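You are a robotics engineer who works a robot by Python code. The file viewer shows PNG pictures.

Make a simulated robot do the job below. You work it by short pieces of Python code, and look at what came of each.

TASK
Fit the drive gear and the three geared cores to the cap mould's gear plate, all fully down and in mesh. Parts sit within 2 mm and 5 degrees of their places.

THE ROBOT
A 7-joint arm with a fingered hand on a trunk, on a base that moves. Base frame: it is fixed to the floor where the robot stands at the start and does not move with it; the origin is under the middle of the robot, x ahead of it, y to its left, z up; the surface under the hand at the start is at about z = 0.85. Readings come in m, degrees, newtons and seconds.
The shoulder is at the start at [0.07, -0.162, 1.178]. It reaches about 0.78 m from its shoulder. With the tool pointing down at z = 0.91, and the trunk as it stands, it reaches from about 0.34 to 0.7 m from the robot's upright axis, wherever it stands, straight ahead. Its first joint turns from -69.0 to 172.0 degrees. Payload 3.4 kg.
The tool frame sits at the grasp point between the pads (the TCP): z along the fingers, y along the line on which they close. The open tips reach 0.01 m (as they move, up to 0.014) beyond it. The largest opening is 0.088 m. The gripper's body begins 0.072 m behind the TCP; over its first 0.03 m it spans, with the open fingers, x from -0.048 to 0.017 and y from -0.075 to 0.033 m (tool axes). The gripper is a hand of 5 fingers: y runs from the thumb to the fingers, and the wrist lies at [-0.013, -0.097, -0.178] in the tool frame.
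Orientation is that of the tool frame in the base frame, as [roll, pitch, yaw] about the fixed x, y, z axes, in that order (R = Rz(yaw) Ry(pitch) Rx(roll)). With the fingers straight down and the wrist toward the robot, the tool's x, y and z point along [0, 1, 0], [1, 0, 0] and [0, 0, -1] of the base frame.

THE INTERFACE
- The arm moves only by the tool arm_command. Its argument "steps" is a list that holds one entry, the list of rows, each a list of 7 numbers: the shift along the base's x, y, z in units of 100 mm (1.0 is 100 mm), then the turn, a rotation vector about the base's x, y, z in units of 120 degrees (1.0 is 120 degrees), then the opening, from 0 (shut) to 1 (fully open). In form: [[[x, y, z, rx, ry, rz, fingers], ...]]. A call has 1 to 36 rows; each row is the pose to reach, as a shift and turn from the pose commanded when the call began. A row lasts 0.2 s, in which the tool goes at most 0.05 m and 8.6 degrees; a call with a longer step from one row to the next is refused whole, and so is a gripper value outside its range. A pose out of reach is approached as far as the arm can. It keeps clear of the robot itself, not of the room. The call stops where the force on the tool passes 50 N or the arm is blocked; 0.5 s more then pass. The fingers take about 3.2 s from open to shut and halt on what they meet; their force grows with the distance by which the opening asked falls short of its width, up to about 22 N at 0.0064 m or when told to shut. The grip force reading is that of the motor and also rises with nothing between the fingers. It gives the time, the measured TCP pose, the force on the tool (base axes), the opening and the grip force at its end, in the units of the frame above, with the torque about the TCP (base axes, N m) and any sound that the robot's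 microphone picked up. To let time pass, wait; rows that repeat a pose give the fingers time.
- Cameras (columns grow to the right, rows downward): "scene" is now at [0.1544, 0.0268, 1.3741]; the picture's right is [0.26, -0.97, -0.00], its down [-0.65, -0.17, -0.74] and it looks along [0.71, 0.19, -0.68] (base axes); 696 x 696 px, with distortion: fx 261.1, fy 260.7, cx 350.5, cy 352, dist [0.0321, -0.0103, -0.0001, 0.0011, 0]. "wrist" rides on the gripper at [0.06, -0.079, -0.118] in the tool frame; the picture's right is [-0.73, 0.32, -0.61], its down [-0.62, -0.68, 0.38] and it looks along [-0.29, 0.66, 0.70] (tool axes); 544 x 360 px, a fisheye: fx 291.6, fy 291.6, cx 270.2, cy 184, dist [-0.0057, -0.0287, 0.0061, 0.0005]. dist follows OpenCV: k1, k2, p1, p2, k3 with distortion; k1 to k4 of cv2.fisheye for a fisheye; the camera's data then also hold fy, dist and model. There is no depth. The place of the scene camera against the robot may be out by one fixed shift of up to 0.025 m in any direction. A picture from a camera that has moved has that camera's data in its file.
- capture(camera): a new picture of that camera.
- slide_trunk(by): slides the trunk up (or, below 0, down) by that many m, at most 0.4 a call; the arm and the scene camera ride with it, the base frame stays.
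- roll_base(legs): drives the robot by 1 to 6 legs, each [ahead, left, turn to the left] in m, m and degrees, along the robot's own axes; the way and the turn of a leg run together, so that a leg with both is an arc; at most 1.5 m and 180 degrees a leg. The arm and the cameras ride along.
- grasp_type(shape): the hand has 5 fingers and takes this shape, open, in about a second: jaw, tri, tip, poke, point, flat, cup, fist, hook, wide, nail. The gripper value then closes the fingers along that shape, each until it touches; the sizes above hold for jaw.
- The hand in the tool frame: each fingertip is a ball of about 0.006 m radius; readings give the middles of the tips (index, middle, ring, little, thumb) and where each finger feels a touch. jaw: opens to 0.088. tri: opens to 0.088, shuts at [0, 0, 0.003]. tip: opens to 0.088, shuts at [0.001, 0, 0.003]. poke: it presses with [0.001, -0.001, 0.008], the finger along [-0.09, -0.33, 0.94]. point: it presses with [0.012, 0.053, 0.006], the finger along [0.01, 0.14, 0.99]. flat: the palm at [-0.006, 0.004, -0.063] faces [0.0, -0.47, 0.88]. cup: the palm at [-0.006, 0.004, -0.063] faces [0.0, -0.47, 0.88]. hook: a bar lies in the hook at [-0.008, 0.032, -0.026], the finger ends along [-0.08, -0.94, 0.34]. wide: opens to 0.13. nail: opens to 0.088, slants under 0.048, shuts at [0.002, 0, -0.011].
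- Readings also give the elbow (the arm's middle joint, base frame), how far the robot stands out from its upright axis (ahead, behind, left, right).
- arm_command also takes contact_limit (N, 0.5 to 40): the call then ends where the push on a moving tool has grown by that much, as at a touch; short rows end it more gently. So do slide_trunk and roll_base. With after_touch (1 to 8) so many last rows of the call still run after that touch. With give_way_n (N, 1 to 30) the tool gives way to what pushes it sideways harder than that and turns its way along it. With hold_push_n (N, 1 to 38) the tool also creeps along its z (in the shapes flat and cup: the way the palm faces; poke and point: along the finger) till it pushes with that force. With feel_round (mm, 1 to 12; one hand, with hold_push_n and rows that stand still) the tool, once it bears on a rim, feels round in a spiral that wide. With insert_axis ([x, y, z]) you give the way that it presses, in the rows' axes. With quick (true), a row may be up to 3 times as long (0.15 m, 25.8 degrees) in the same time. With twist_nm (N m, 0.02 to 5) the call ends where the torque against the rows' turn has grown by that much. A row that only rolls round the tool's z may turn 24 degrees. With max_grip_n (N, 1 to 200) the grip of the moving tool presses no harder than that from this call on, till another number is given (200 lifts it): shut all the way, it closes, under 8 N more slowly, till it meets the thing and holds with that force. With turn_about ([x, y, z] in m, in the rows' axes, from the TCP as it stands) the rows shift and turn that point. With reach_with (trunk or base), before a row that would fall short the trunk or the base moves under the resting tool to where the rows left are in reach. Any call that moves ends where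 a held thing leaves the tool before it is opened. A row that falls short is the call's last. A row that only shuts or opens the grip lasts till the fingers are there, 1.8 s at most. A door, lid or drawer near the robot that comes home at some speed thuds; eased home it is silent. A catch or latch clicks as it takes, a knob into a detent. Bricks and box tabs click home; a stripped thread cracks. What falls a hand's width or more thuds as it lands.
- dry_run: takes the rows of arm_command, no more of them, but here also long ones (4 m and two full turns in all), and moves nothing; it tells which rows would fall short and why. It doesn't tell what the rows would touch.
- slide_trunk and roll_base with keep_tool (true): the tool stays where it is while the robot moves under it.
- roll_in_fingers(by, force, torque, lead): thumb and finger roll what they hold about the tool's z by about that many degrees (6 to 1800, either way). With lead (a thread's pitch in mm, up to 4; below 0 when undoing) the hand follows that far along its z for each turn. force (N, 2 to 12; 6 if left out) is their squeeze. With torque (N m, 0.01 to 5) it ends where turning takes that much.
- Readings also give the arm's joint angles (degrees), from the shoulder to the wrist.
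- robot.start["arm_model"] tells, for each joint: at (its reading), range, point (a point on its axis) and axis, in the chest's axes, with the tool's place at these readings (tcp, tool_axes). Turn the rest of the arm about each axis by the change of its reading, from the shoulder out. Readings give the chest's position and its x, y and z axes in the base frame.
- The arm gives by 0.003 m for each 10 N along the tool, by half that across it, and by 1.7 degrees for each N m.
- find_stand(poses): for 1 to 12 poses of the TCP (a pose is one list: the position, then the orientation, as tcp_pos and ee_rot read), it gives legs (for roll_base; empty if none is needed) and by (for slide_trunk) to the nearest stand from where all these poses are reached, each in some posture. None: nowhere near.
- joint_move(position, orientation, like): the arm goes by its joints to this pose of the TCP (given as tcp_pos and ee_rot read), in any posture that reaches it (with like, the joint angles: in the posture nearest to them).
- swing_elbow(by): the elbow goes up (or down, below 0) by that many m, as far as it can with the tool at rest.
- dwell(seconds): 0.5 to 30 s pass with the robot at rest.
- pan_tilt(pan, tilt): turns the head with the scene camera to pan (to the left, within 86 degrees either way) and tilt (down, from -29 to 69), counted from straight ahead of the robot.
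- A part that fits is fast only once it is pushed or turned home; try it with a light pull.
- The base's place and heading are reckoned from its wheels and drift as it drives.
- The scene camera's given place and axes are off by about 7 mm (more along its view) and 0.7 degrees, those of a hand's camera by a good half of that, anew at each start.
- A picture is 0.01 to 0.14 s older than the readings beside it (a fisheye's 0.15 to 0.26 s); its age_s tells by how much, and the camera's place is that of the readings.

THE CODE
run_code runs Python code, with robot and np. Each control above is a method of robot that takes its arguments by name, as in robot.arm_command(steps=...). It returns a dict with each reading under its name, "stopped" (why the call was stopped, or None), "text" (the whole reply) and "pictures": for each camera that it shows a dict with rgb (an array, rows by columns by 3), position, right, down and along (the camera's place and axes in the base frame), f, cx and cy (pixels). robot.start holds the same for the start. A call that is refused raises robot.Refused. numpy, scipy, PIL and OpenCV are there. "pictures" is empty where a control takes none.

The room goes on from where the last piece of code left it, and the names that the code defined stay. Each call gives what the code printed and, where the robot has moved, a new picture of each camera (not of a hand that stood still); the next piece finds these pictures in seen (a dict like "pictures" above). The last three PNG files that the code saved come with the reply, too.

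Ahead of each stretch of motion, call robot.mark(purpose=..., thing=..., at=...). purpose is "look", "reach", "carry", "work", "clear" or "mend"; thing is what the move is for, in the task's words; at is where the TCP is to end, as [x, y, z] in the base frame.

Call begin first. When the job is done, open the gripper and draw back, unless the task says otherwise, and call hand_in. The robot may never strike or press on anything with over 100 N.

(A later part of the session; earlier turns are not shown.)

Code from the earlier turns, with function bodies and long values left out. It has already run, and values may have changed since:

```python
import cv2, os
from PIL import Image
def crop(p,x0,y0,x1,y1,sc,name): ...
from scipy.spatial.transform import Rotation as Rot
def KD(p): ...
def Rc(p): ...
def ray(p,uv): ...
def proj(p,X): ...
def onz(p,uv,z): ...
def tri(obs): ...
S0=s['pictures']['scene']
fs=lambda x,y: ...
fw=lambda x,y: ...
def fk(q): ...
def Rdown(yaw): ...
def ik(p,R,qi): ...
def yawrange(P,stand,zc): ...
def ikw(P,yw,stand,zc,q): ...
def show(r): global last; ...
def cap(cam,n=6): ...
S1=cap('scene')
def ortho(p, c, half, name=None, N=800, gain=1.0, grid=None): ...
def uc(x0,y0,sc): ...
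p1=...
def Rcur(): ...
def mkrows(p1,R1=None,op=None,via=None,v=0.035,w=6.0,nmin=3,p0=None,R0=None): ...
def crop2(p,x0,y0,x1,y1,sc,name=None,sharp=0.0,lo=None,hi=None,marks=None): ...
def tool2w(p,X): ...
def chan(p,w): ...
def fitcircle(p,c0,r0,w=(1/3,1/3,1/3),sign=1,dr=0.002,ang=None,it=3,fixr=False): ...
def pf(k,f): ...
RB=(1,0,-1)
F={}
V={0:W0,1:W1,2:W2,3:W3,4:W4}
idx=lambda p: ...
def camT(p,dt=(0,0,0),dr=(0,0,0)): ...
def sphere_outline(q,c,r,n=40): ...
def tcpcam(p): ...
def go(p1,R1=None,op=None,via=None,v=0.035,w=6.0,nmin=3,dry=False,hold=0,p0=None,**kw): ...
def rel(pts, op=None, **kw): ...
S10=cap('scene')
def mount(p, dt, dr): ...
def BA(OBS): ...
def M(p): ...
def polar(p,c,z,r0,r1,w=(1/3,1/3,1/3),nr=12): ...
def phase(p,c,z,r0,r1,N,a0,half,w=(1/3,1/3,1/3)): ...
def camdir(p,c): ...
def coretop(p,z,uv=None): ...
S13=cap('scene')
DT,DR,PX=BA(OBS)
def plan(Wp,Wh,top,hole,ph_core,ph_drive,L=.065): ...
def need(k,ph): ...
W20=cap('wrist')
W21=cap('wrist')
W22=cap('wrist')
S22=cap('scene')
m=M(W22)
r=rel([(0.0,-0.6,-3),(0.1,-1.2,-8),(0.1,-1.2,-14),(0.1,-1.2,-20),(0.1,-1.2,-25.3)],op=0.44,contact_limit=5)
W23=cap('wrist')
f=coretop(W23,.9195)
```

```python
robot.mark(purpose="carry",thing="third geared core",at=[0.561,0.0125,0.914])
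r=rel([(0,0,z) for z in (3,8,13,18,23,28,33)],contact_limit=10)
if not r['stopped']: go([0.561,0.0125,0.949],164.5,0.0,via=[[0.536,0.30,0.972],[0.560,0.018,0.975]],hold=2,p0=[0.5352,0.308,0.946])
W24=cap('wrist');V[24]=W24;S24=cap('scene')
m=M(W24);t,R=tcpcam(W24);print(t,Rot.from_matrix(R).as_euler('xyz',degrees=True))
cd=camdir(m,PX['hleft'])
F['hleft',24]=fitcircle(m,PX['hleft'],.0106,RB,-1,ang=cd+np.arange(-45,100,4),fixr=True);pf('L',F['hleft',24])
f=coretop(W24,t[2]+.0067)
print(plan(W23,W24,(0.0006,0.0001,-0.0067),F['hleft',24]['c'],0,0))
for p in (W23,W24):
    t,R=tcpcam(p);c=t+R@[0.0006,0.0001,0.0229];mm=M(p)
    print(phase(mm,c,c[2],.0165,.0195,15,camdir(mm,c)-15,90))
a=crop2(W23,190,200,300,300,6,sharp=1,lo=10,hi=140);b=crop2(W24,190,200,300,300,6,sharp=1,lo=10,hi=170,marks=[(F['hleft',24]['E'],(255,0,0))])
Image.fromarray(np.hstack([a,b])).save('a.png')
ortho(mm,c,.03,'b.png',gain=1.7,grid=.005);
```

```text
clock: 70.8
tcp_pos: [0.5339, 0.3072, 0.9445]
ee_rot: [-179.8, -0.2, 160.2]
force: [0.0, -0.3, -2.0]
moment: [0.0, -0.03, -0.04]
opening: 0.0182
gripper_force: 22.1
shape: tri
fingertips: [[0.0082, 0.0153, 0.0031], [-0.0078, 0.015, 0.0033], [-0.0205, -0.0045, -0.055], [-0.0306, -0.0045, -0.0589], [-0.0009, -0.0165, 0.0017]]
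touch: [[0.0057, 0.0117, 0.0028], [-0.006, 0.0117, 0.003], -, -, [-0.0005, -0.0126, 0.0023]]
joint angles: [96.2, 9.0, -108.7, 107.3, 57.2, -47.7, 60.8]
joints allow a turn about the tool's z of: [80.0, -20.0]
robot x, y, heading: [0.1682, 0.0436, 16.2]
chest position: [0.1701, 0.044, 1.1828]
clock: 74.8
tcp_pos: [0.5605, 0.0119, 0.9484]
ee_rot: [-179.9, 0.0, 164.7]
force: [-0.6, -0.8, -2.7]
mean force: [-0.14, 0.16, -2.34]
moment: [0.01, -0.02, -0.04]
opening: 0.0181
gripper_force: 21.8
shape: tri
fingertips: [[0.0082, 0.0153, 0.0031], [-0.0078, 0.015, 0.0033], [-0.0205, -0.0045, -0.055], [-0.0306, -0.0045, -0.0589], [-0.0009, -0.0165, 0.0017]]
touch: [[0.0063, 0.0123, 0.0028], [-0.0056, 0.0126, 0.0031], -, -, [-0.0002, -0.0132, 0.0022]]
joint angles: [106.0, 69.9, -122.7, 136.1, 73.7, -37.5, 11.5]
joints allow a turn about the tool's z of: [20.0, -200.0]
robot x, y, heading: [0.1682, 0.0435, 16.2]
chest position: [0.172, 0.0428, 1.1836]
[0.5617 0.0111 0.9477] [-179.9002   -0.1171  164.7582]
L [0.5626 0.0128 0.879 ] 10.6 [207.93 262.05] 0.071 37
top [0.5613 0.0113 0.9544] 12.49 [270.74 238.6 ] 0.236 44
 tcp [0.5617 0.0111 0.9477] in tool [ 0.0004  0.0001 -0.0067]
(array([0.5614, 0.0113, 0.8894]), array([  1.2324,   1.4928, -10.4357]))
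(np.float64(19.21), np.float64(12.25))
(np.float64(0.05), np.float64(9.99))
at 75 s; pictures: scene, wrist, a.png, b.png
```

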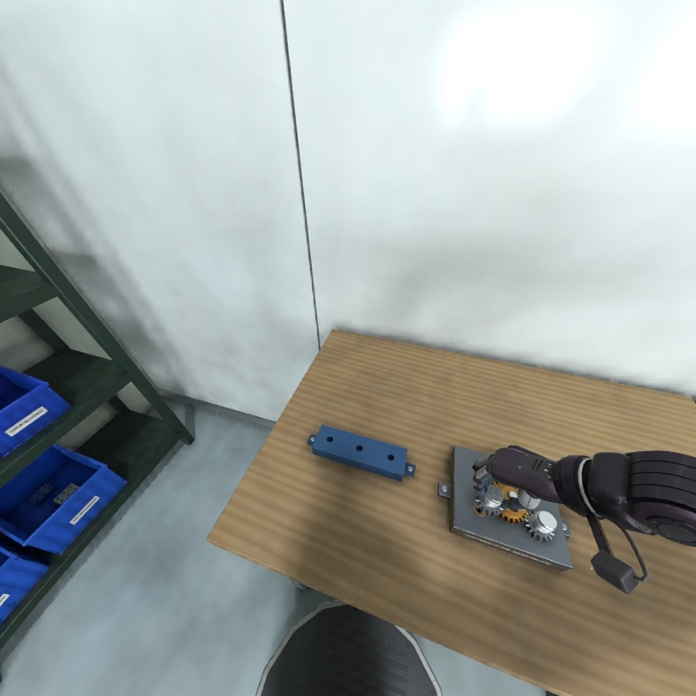

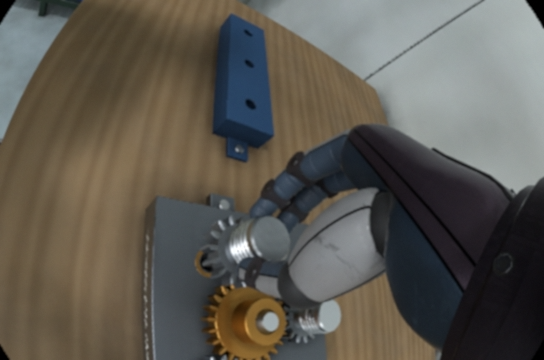

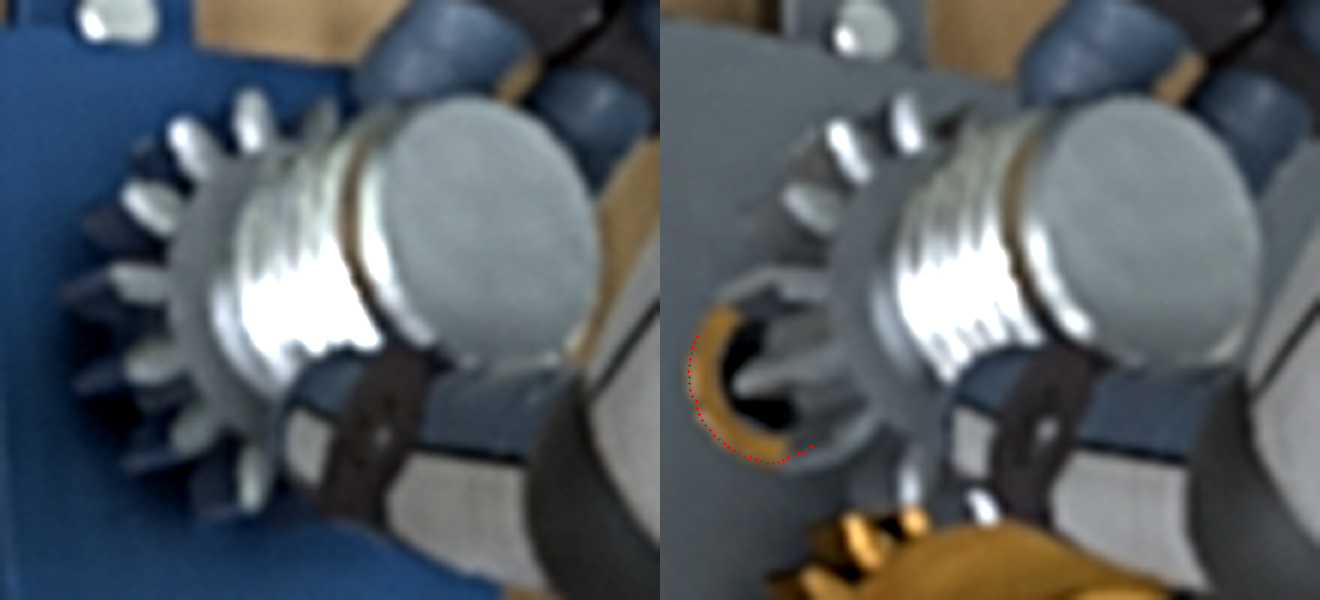

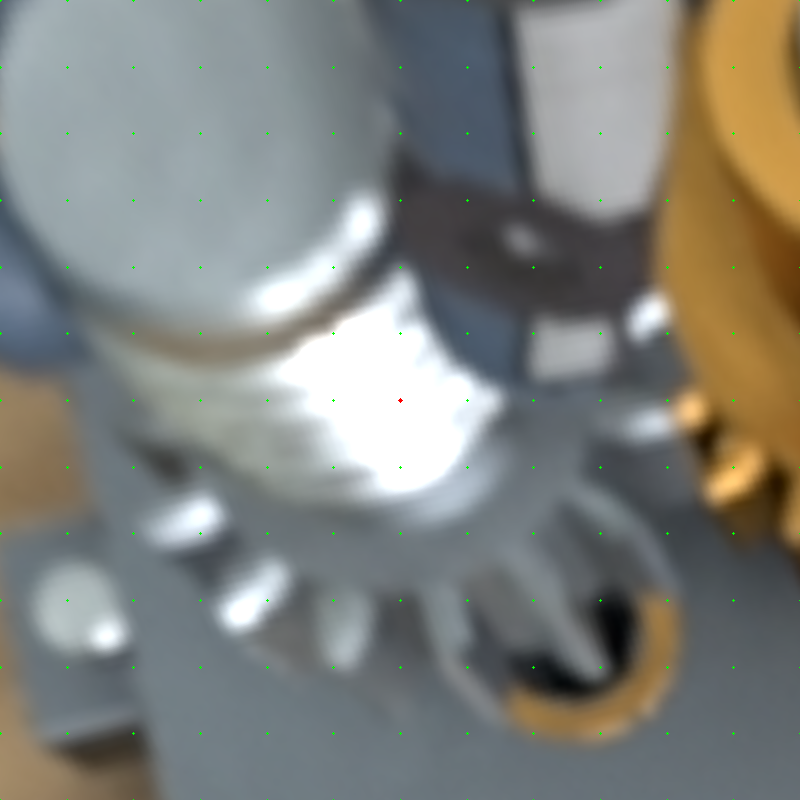

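```python
st=fitcircle(m,PX['shafttop'],.0062,(0,0,1),-1);pf('st',st);F['shafttop',24]=st
ph=[phase(m,st['c'],z,.028,.031,24,camdir(m,st['c'])-10,70,(1,1,0)) for z in (.889,.890)];print(ph)
pd=np.mean([a for a,b in ph]);dy=float(np.clip((need('hleft',pd)-0.05+12)%24-12,-4,2));print(dy)
r=rel([(0.3,0.7,-3,dy*.6)]+[(0.5,1.1,-z,dy) for z in (7,10,13,16,19,22,25,28,31,33,35,37)],contact_limit=6)
if r['tcp_pos'][2]<0.920:
    robot.mark(purpose="work",thing="third geared core",at=[0.5615,0.0125,0.914])
    rel([(0,0,0)]*5,hold_push_n=6)
W25=cap('wrist');V[25]=W25;print(tcpcam(W25)[0])
crop2(W25,150,180,370,360,5,'a.png',1.0);
```

```text
st [ 0.5976 -0.0235  0.9137] 6.4 [270.45 321.29] 0.055 48
[(np.float64(8.47), np.float64(29.05)), (np.float64(8.75), np.float64(27.93))]
-2.6931028119039837
clock: 78.0
tcp_pos: [0.5599, 0.0124, 0.915]
ee_rot: [179.8, 0.2, 161.9]
force: [0.8, -2.4, -0.3]
moment: [-0.03, 0.03, 0.01]
opening: 0.0179
gripper_force: 21.8
shape: tri
fingertips: [[0.0068, 0.0141, 0.0026], [-0.0091, 0.0143, 0.0024], [-0.0205, -0.0045, -0.055], [-0.0306, -0.0045, -0.0589], [-0.001, -0.0164, 0.0018]]
touch: [[0.0058, 0.0106, 0.0031], [-0.0072, 0.0111, 0.0023], -, -, [-0.0008, -0.0133, 0.0023]]
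joint angles: [98.3, 68.6, -122.4, 135.2, 60.4, -35.0, 21.3]
joints allow a turn about the tool's z of: [30.0, -10.0]
robot x, y, heading: [0.1682, 0.0435, 16.2]
chest position: [0.1705, 0.0429, 1.1837]
stopped in row 13: the force on the tool changed by as much as was asked; the commanded pose now lies on the row's line, as far along as the tool got
clock: 79.6
tcp_pos: [0.5602, 0.0125, 0.9145]
ee_rot: [179.7, 0.2, 161.9]
force: [-0.2, -6.0, 4.1]
mean force: [-0.07, -4.34, 3.15]
moment: [-0.11, 0.01, -0.02]
opening: 0.0181
gripper_force: 21.8
shape: tri
fingertips: [[0.0068, 0.0141, 0.0026], [-0.0091, 0.0143, 0.0024], [-0.0205, -0.0045, -0.055], [-0.0306, -0.0045, -0.0589], [-0.001, -0.0164, 0.0018]]
touch: [[0.0061, 0.0111, 0.0038], [-0.0057, 0.0112, 0.0039], -, -, [-0.0016, -0.0144, 0.0018]]
joint angles: [98.1, 68.5, -122.4, 135.0, 60.2, -34.9, 21.3]
joints allow a turn about the tool's z of: [30.0, -10.0]
robot x, y, heading: [0.1682, 0.0435, 16.2]
chest position: [0.17, 0.0425, 1.1838]
[0.5617 0.0124 0.9144]
at 80 s; pictures: scene, wrist, a.png
```

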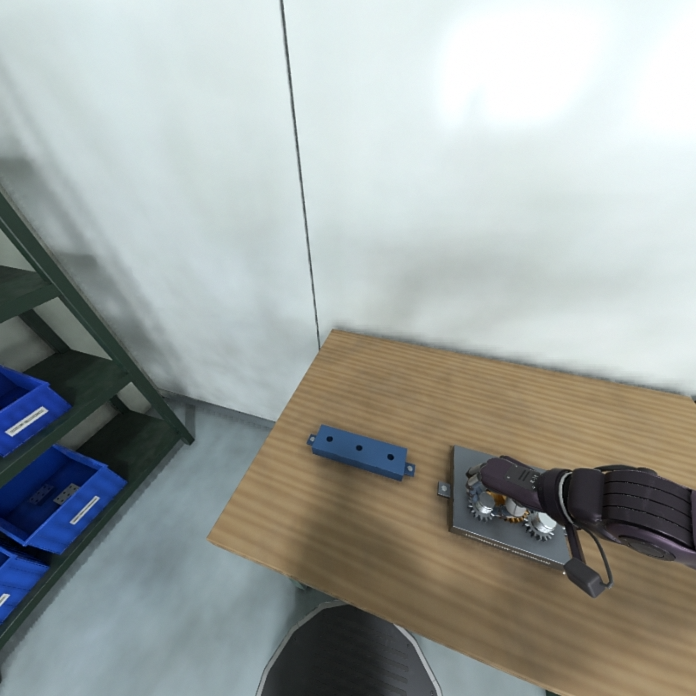

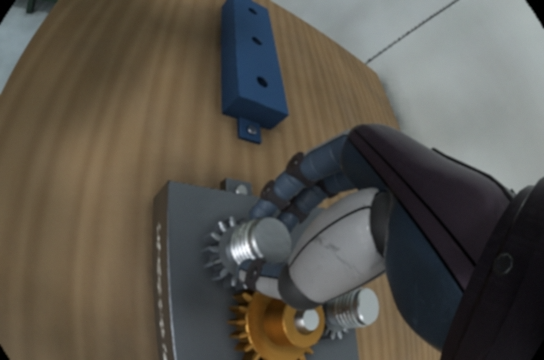

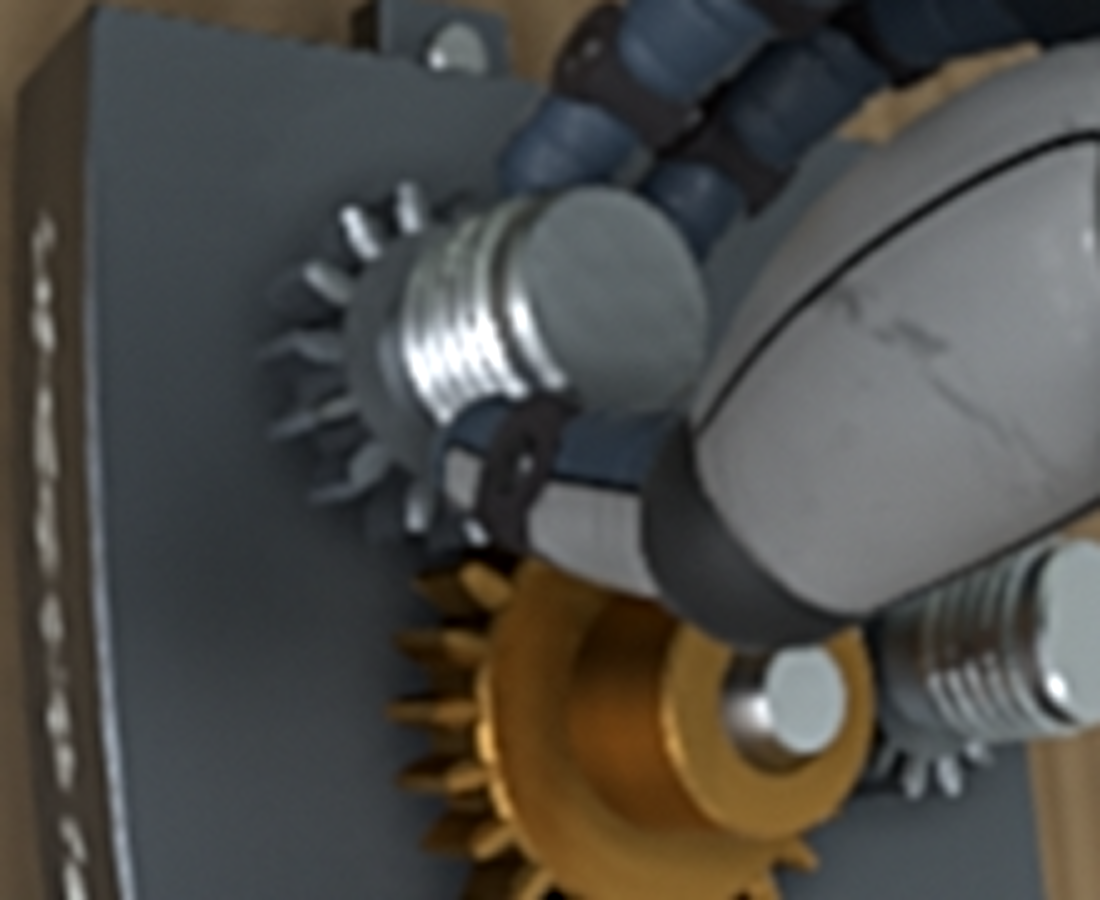

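```python
robot.mark(purpose="clear",thing="third geared core",at=[0.645,-0.005,1.02])
rel([(0,-0.6,0.5)],op=0.5)
go([0.645,-0.005,1.02],160,1.0,via=[[0.561,0.012,0.99],[0.575,0.01,1.015]],hold=3,p0=[0.561,0.012,0.914],v=0.03)
W26=cap('wrist');V[26]=W26;S26=cap('scene')
crop2(W26,70,210,230,350,7,'a.png',1.0);crop2(S26,455,445,575,560,9,'b.png',0.5);
```

```text
clock: 82.0
tcp_pos: [0.561, 0.0137, 0.9136]
ee_rot: [179.7, 0.1, 161.9]
force: [0.1, -0.5, -0.4]
moment: [-0.01, 0.0, 0.03]
opening: 0.0445
gripper_force: 0.0
shape: tri
fingertips: [[0.0084, 0.0281, 0.0034], [-0.008, 0.0281, 0.0029], [-0.021, -0.0056, -0.0481], [-0.0311, -0.0066, -0.0511], [0.0, -0.0299, 0.0028]]
joint angles: [97.8, 68.7, -122.4, 134.9, 60.1, -34.6, 21.1]
joints allow a turn about the tool's z of: [30.0, -10.0]
robot x, y, heading: [0.1682, 0.0435, 16.2]
chest position: [0.1706, 0.0426, 1.182]
clock: 84.3
tcp_pos: [0.6454, -0.0036, 1.018]
ee_rot: [-179.7, 0.0, 160.0]
force: [-0.6, -0.3, -1.2]
mean force: [-0.02, -0.09, 0.23]
moment: [0.02, -0.04, 0.02]
opening: 0.0791
gripper_force: 0.1
shape: tri
fingertips: [[0.0084, 0.0494, 0.0022], [-0.0066, 0.05, 0.0032], [-0.021, -0.006, -0.046], [-0.0311, -0.0066, -0.0511], [0.0006, -0.0499, 0.0004]]
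joint angles: [112.8, 67.8, -114.7, 119.1, 99.5, -46.5, -6.5]
joints allow a turn about the tool's z of: [150.0, -90.0]
robot x, y, heading: [0.1682, 0.0435, 16.2]
chest position: [0.1707, 0.0426, 1.1821]
at 92 s; pictures: scene, wrist, a.png, b.png
```

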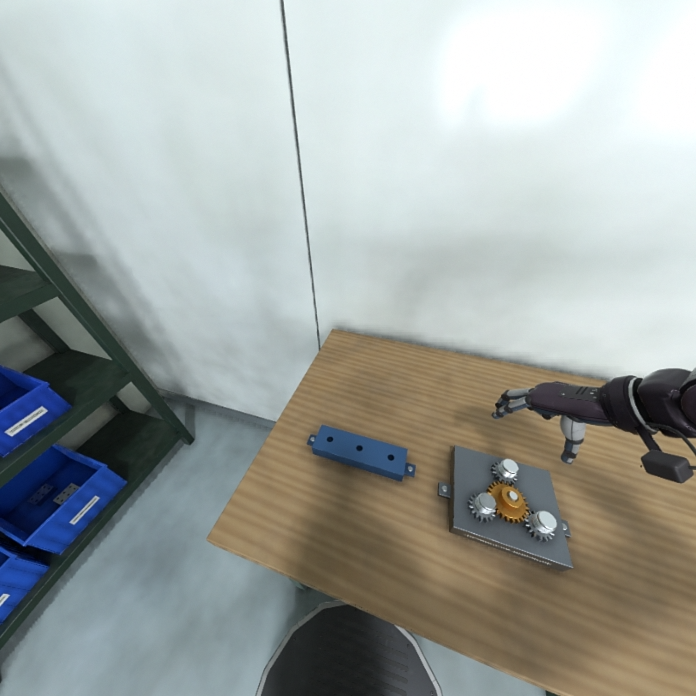

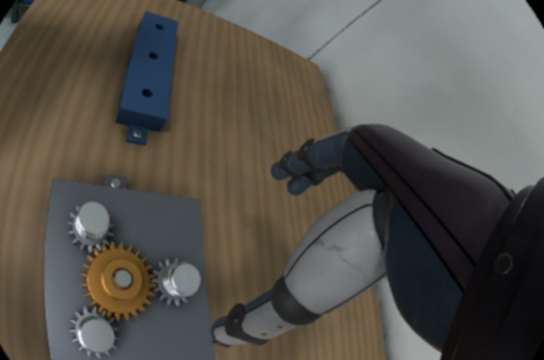

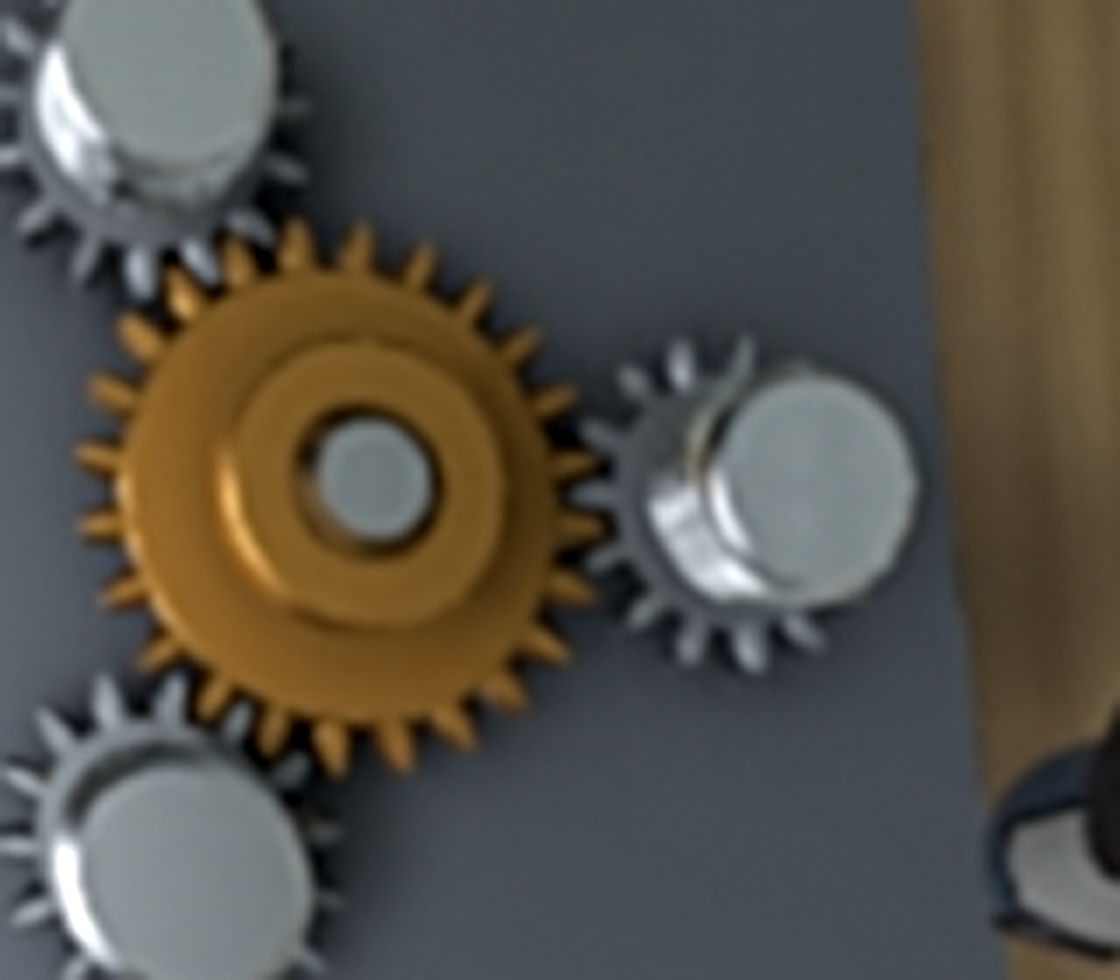

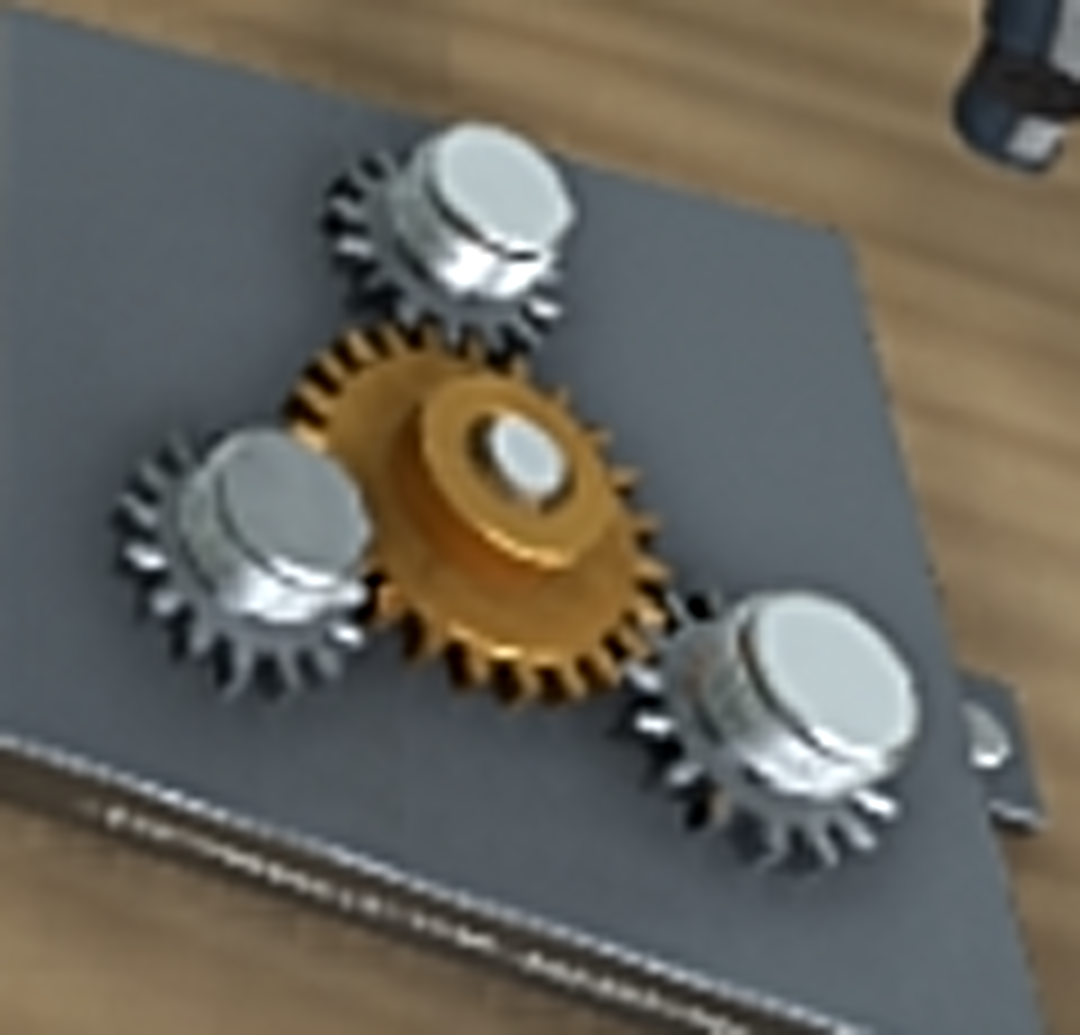

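```python
m=M(W26);fq=uc(455,445,9)
st=fitcircle(m,PX['shafttop'],.0062,(0,0,1),-1);off=st['c']-PX['shafttop'];print('view offset',off)
s1=fitcircle(S1,onz(S1,p1['shafttop'],.9054),.0062,(0,0,1),-1,dr=.003);s2=fitcircle(S26,onz(S26,fq(527,455),.9054),.0062,(0,0,1),-1,dr=.003);so=s2['c']-s1['c'];print(so)
for k,uv in (('hfar',fq(503,187)),('hleft',fq(297,502)),('hright',fq(838,672))):
    f=fitcircle(m,[*PX[k][:2],.9205],.0122,(0,.5,.5),-1,dr=.0018)
    h=fitcircle(S1,onz(S1,p1[k],.8707),.0106,RB,-1,dr=.003)['c']
    g=fitcircle(S26,onz(S26,uv,.912),.012,(0,.5,.5),-1,dr=.002)
    d=ray(S26,g['uv']);o=S26['position'];lam=(h[:2]-o[:2])@d[:2]/(d[:2]@d[:2]);X=o+lam*d
    print(k,'top off axis mm',((f['c']-off-PX[k])[:2]*1e3).round(1),'r',round(f['r']*1e3,2),'height over plate mm',round((X[2]-.8707)*1e3,1))
# model overlay: tooth tips' bottom circles on the plate, in an oblique close view
def ring(c,r,z): a=np.radians(np.arange(0,360,3));return np.c_[c[0]+r*np.cos(a),c[1]+r*np.sin(a),np.full(len(a),z)]
mm=M(W25);s5=fitcircle(mm,PX['shafttop'],.0062,(0,0,1),-1);o5=s5['c']-PX['shafttop']
crop2(W25,190,200,340,360,6,'a.png',1.0,hi=130,marks=[(proj(mm,ring(s5['c'],.0325,.879)),(255,0,0)),(proj(mm,ring(PX['hleft']+o5,.02125,.879)),(0,255,0))]);
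ortho(m,[.5959,-.0234,.89],.085,'b.png',N=1000,gain=1.5);
a,b=np.array([0.5071,0.0339]),np.array([0.5457,-0.1293])
u=np.linspace(0,1,1200)[None,:,None];z=np.linspace(.875,.835,280)[:,None]
X=np.concatenate([np.broadcast_to(a+(b-a)*u,(280,1200,2)),np.broadcast_to(z,(280,1200))[...,None]],-1).reshape(-1,3)
ims=[]
for p,sh in ((S0,0),(S1,0),(mm,np.array([.0055,.0102,.009]))):
    uv=proj(p,X+sh).reshape(280,1200,2).astype(np.float32);ims.append(cv2.remap(p['rgb'],uv[...,0],uv[...,1],cv2.INTER_CUBIC))
Image.fromarray(np.vstack(ims)).save('c.png')
```

```text
view offset [-0.0005  0.0008  0.    ]
[ 0.     -0.0002  0.    ]
hfar top off axis mm [-0.2 -0.1] r 11.89 height over plate mm 39.8
hleft top off axis mm [ 0.5 -0.9] r 12.52 height over plate mm 39.1
hright top off axis mm [1.1 0.8] r 12.34 height over plate mm 39.6
at 92 s; pictures: a.png, b.png, c.png
```

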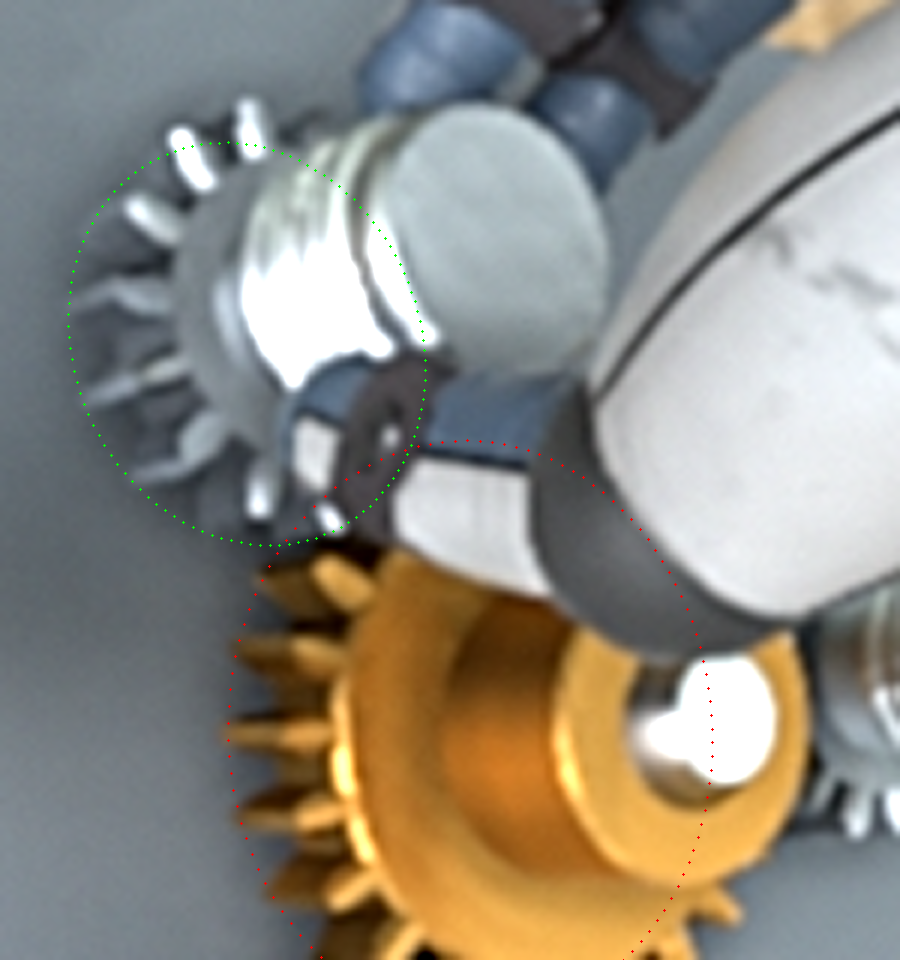

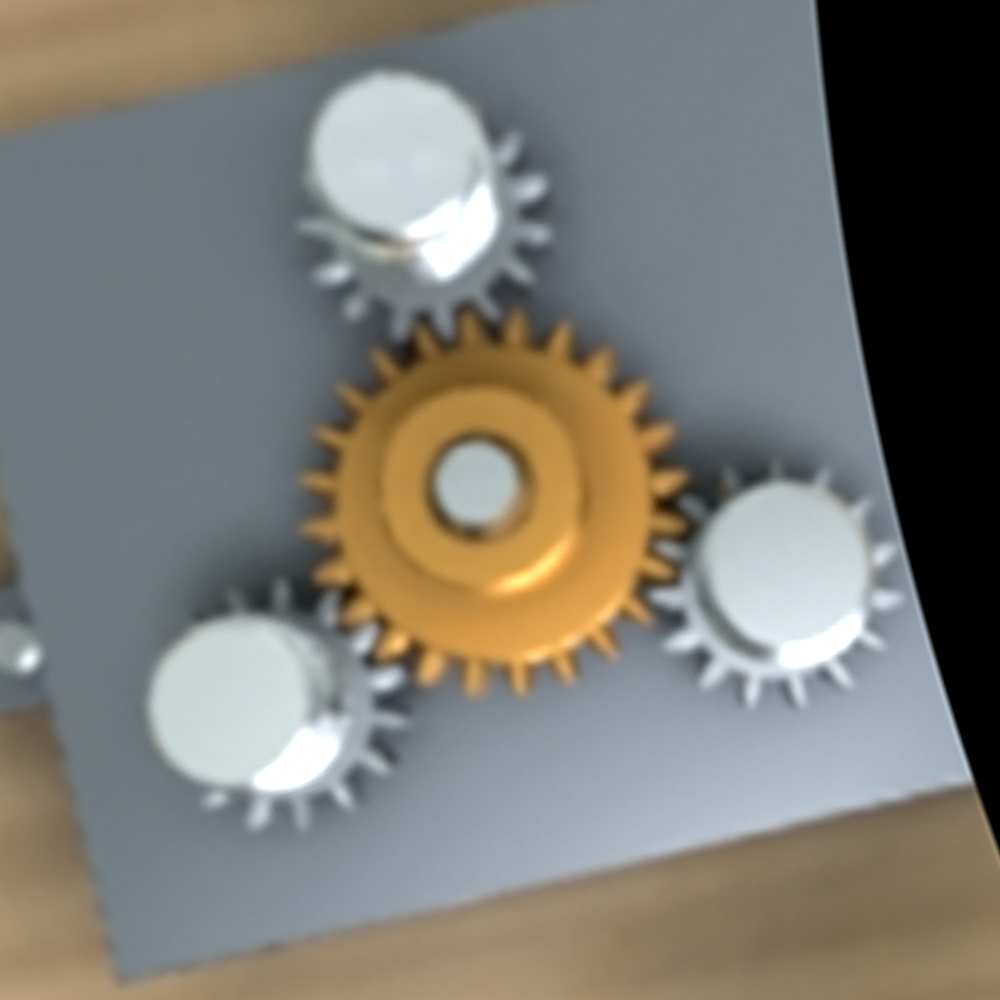

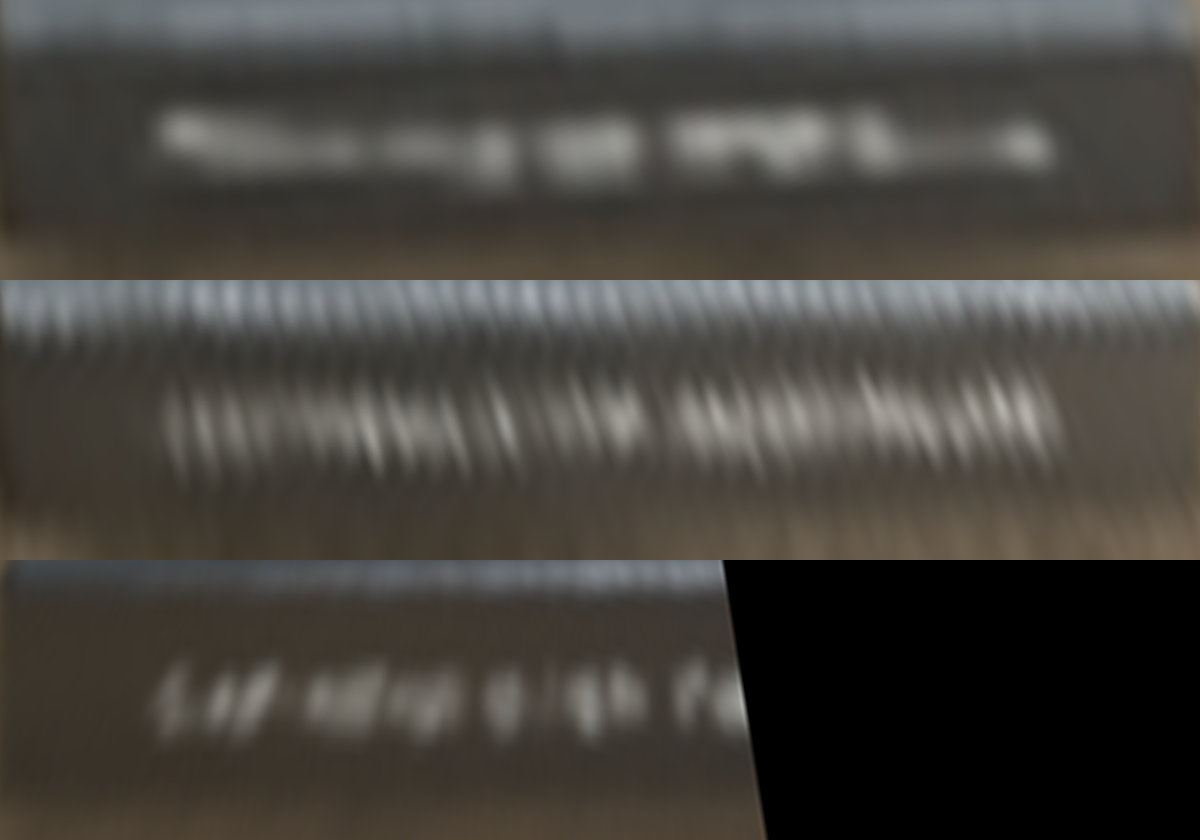

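Request:
hand_in()

```text
Handed in.
```

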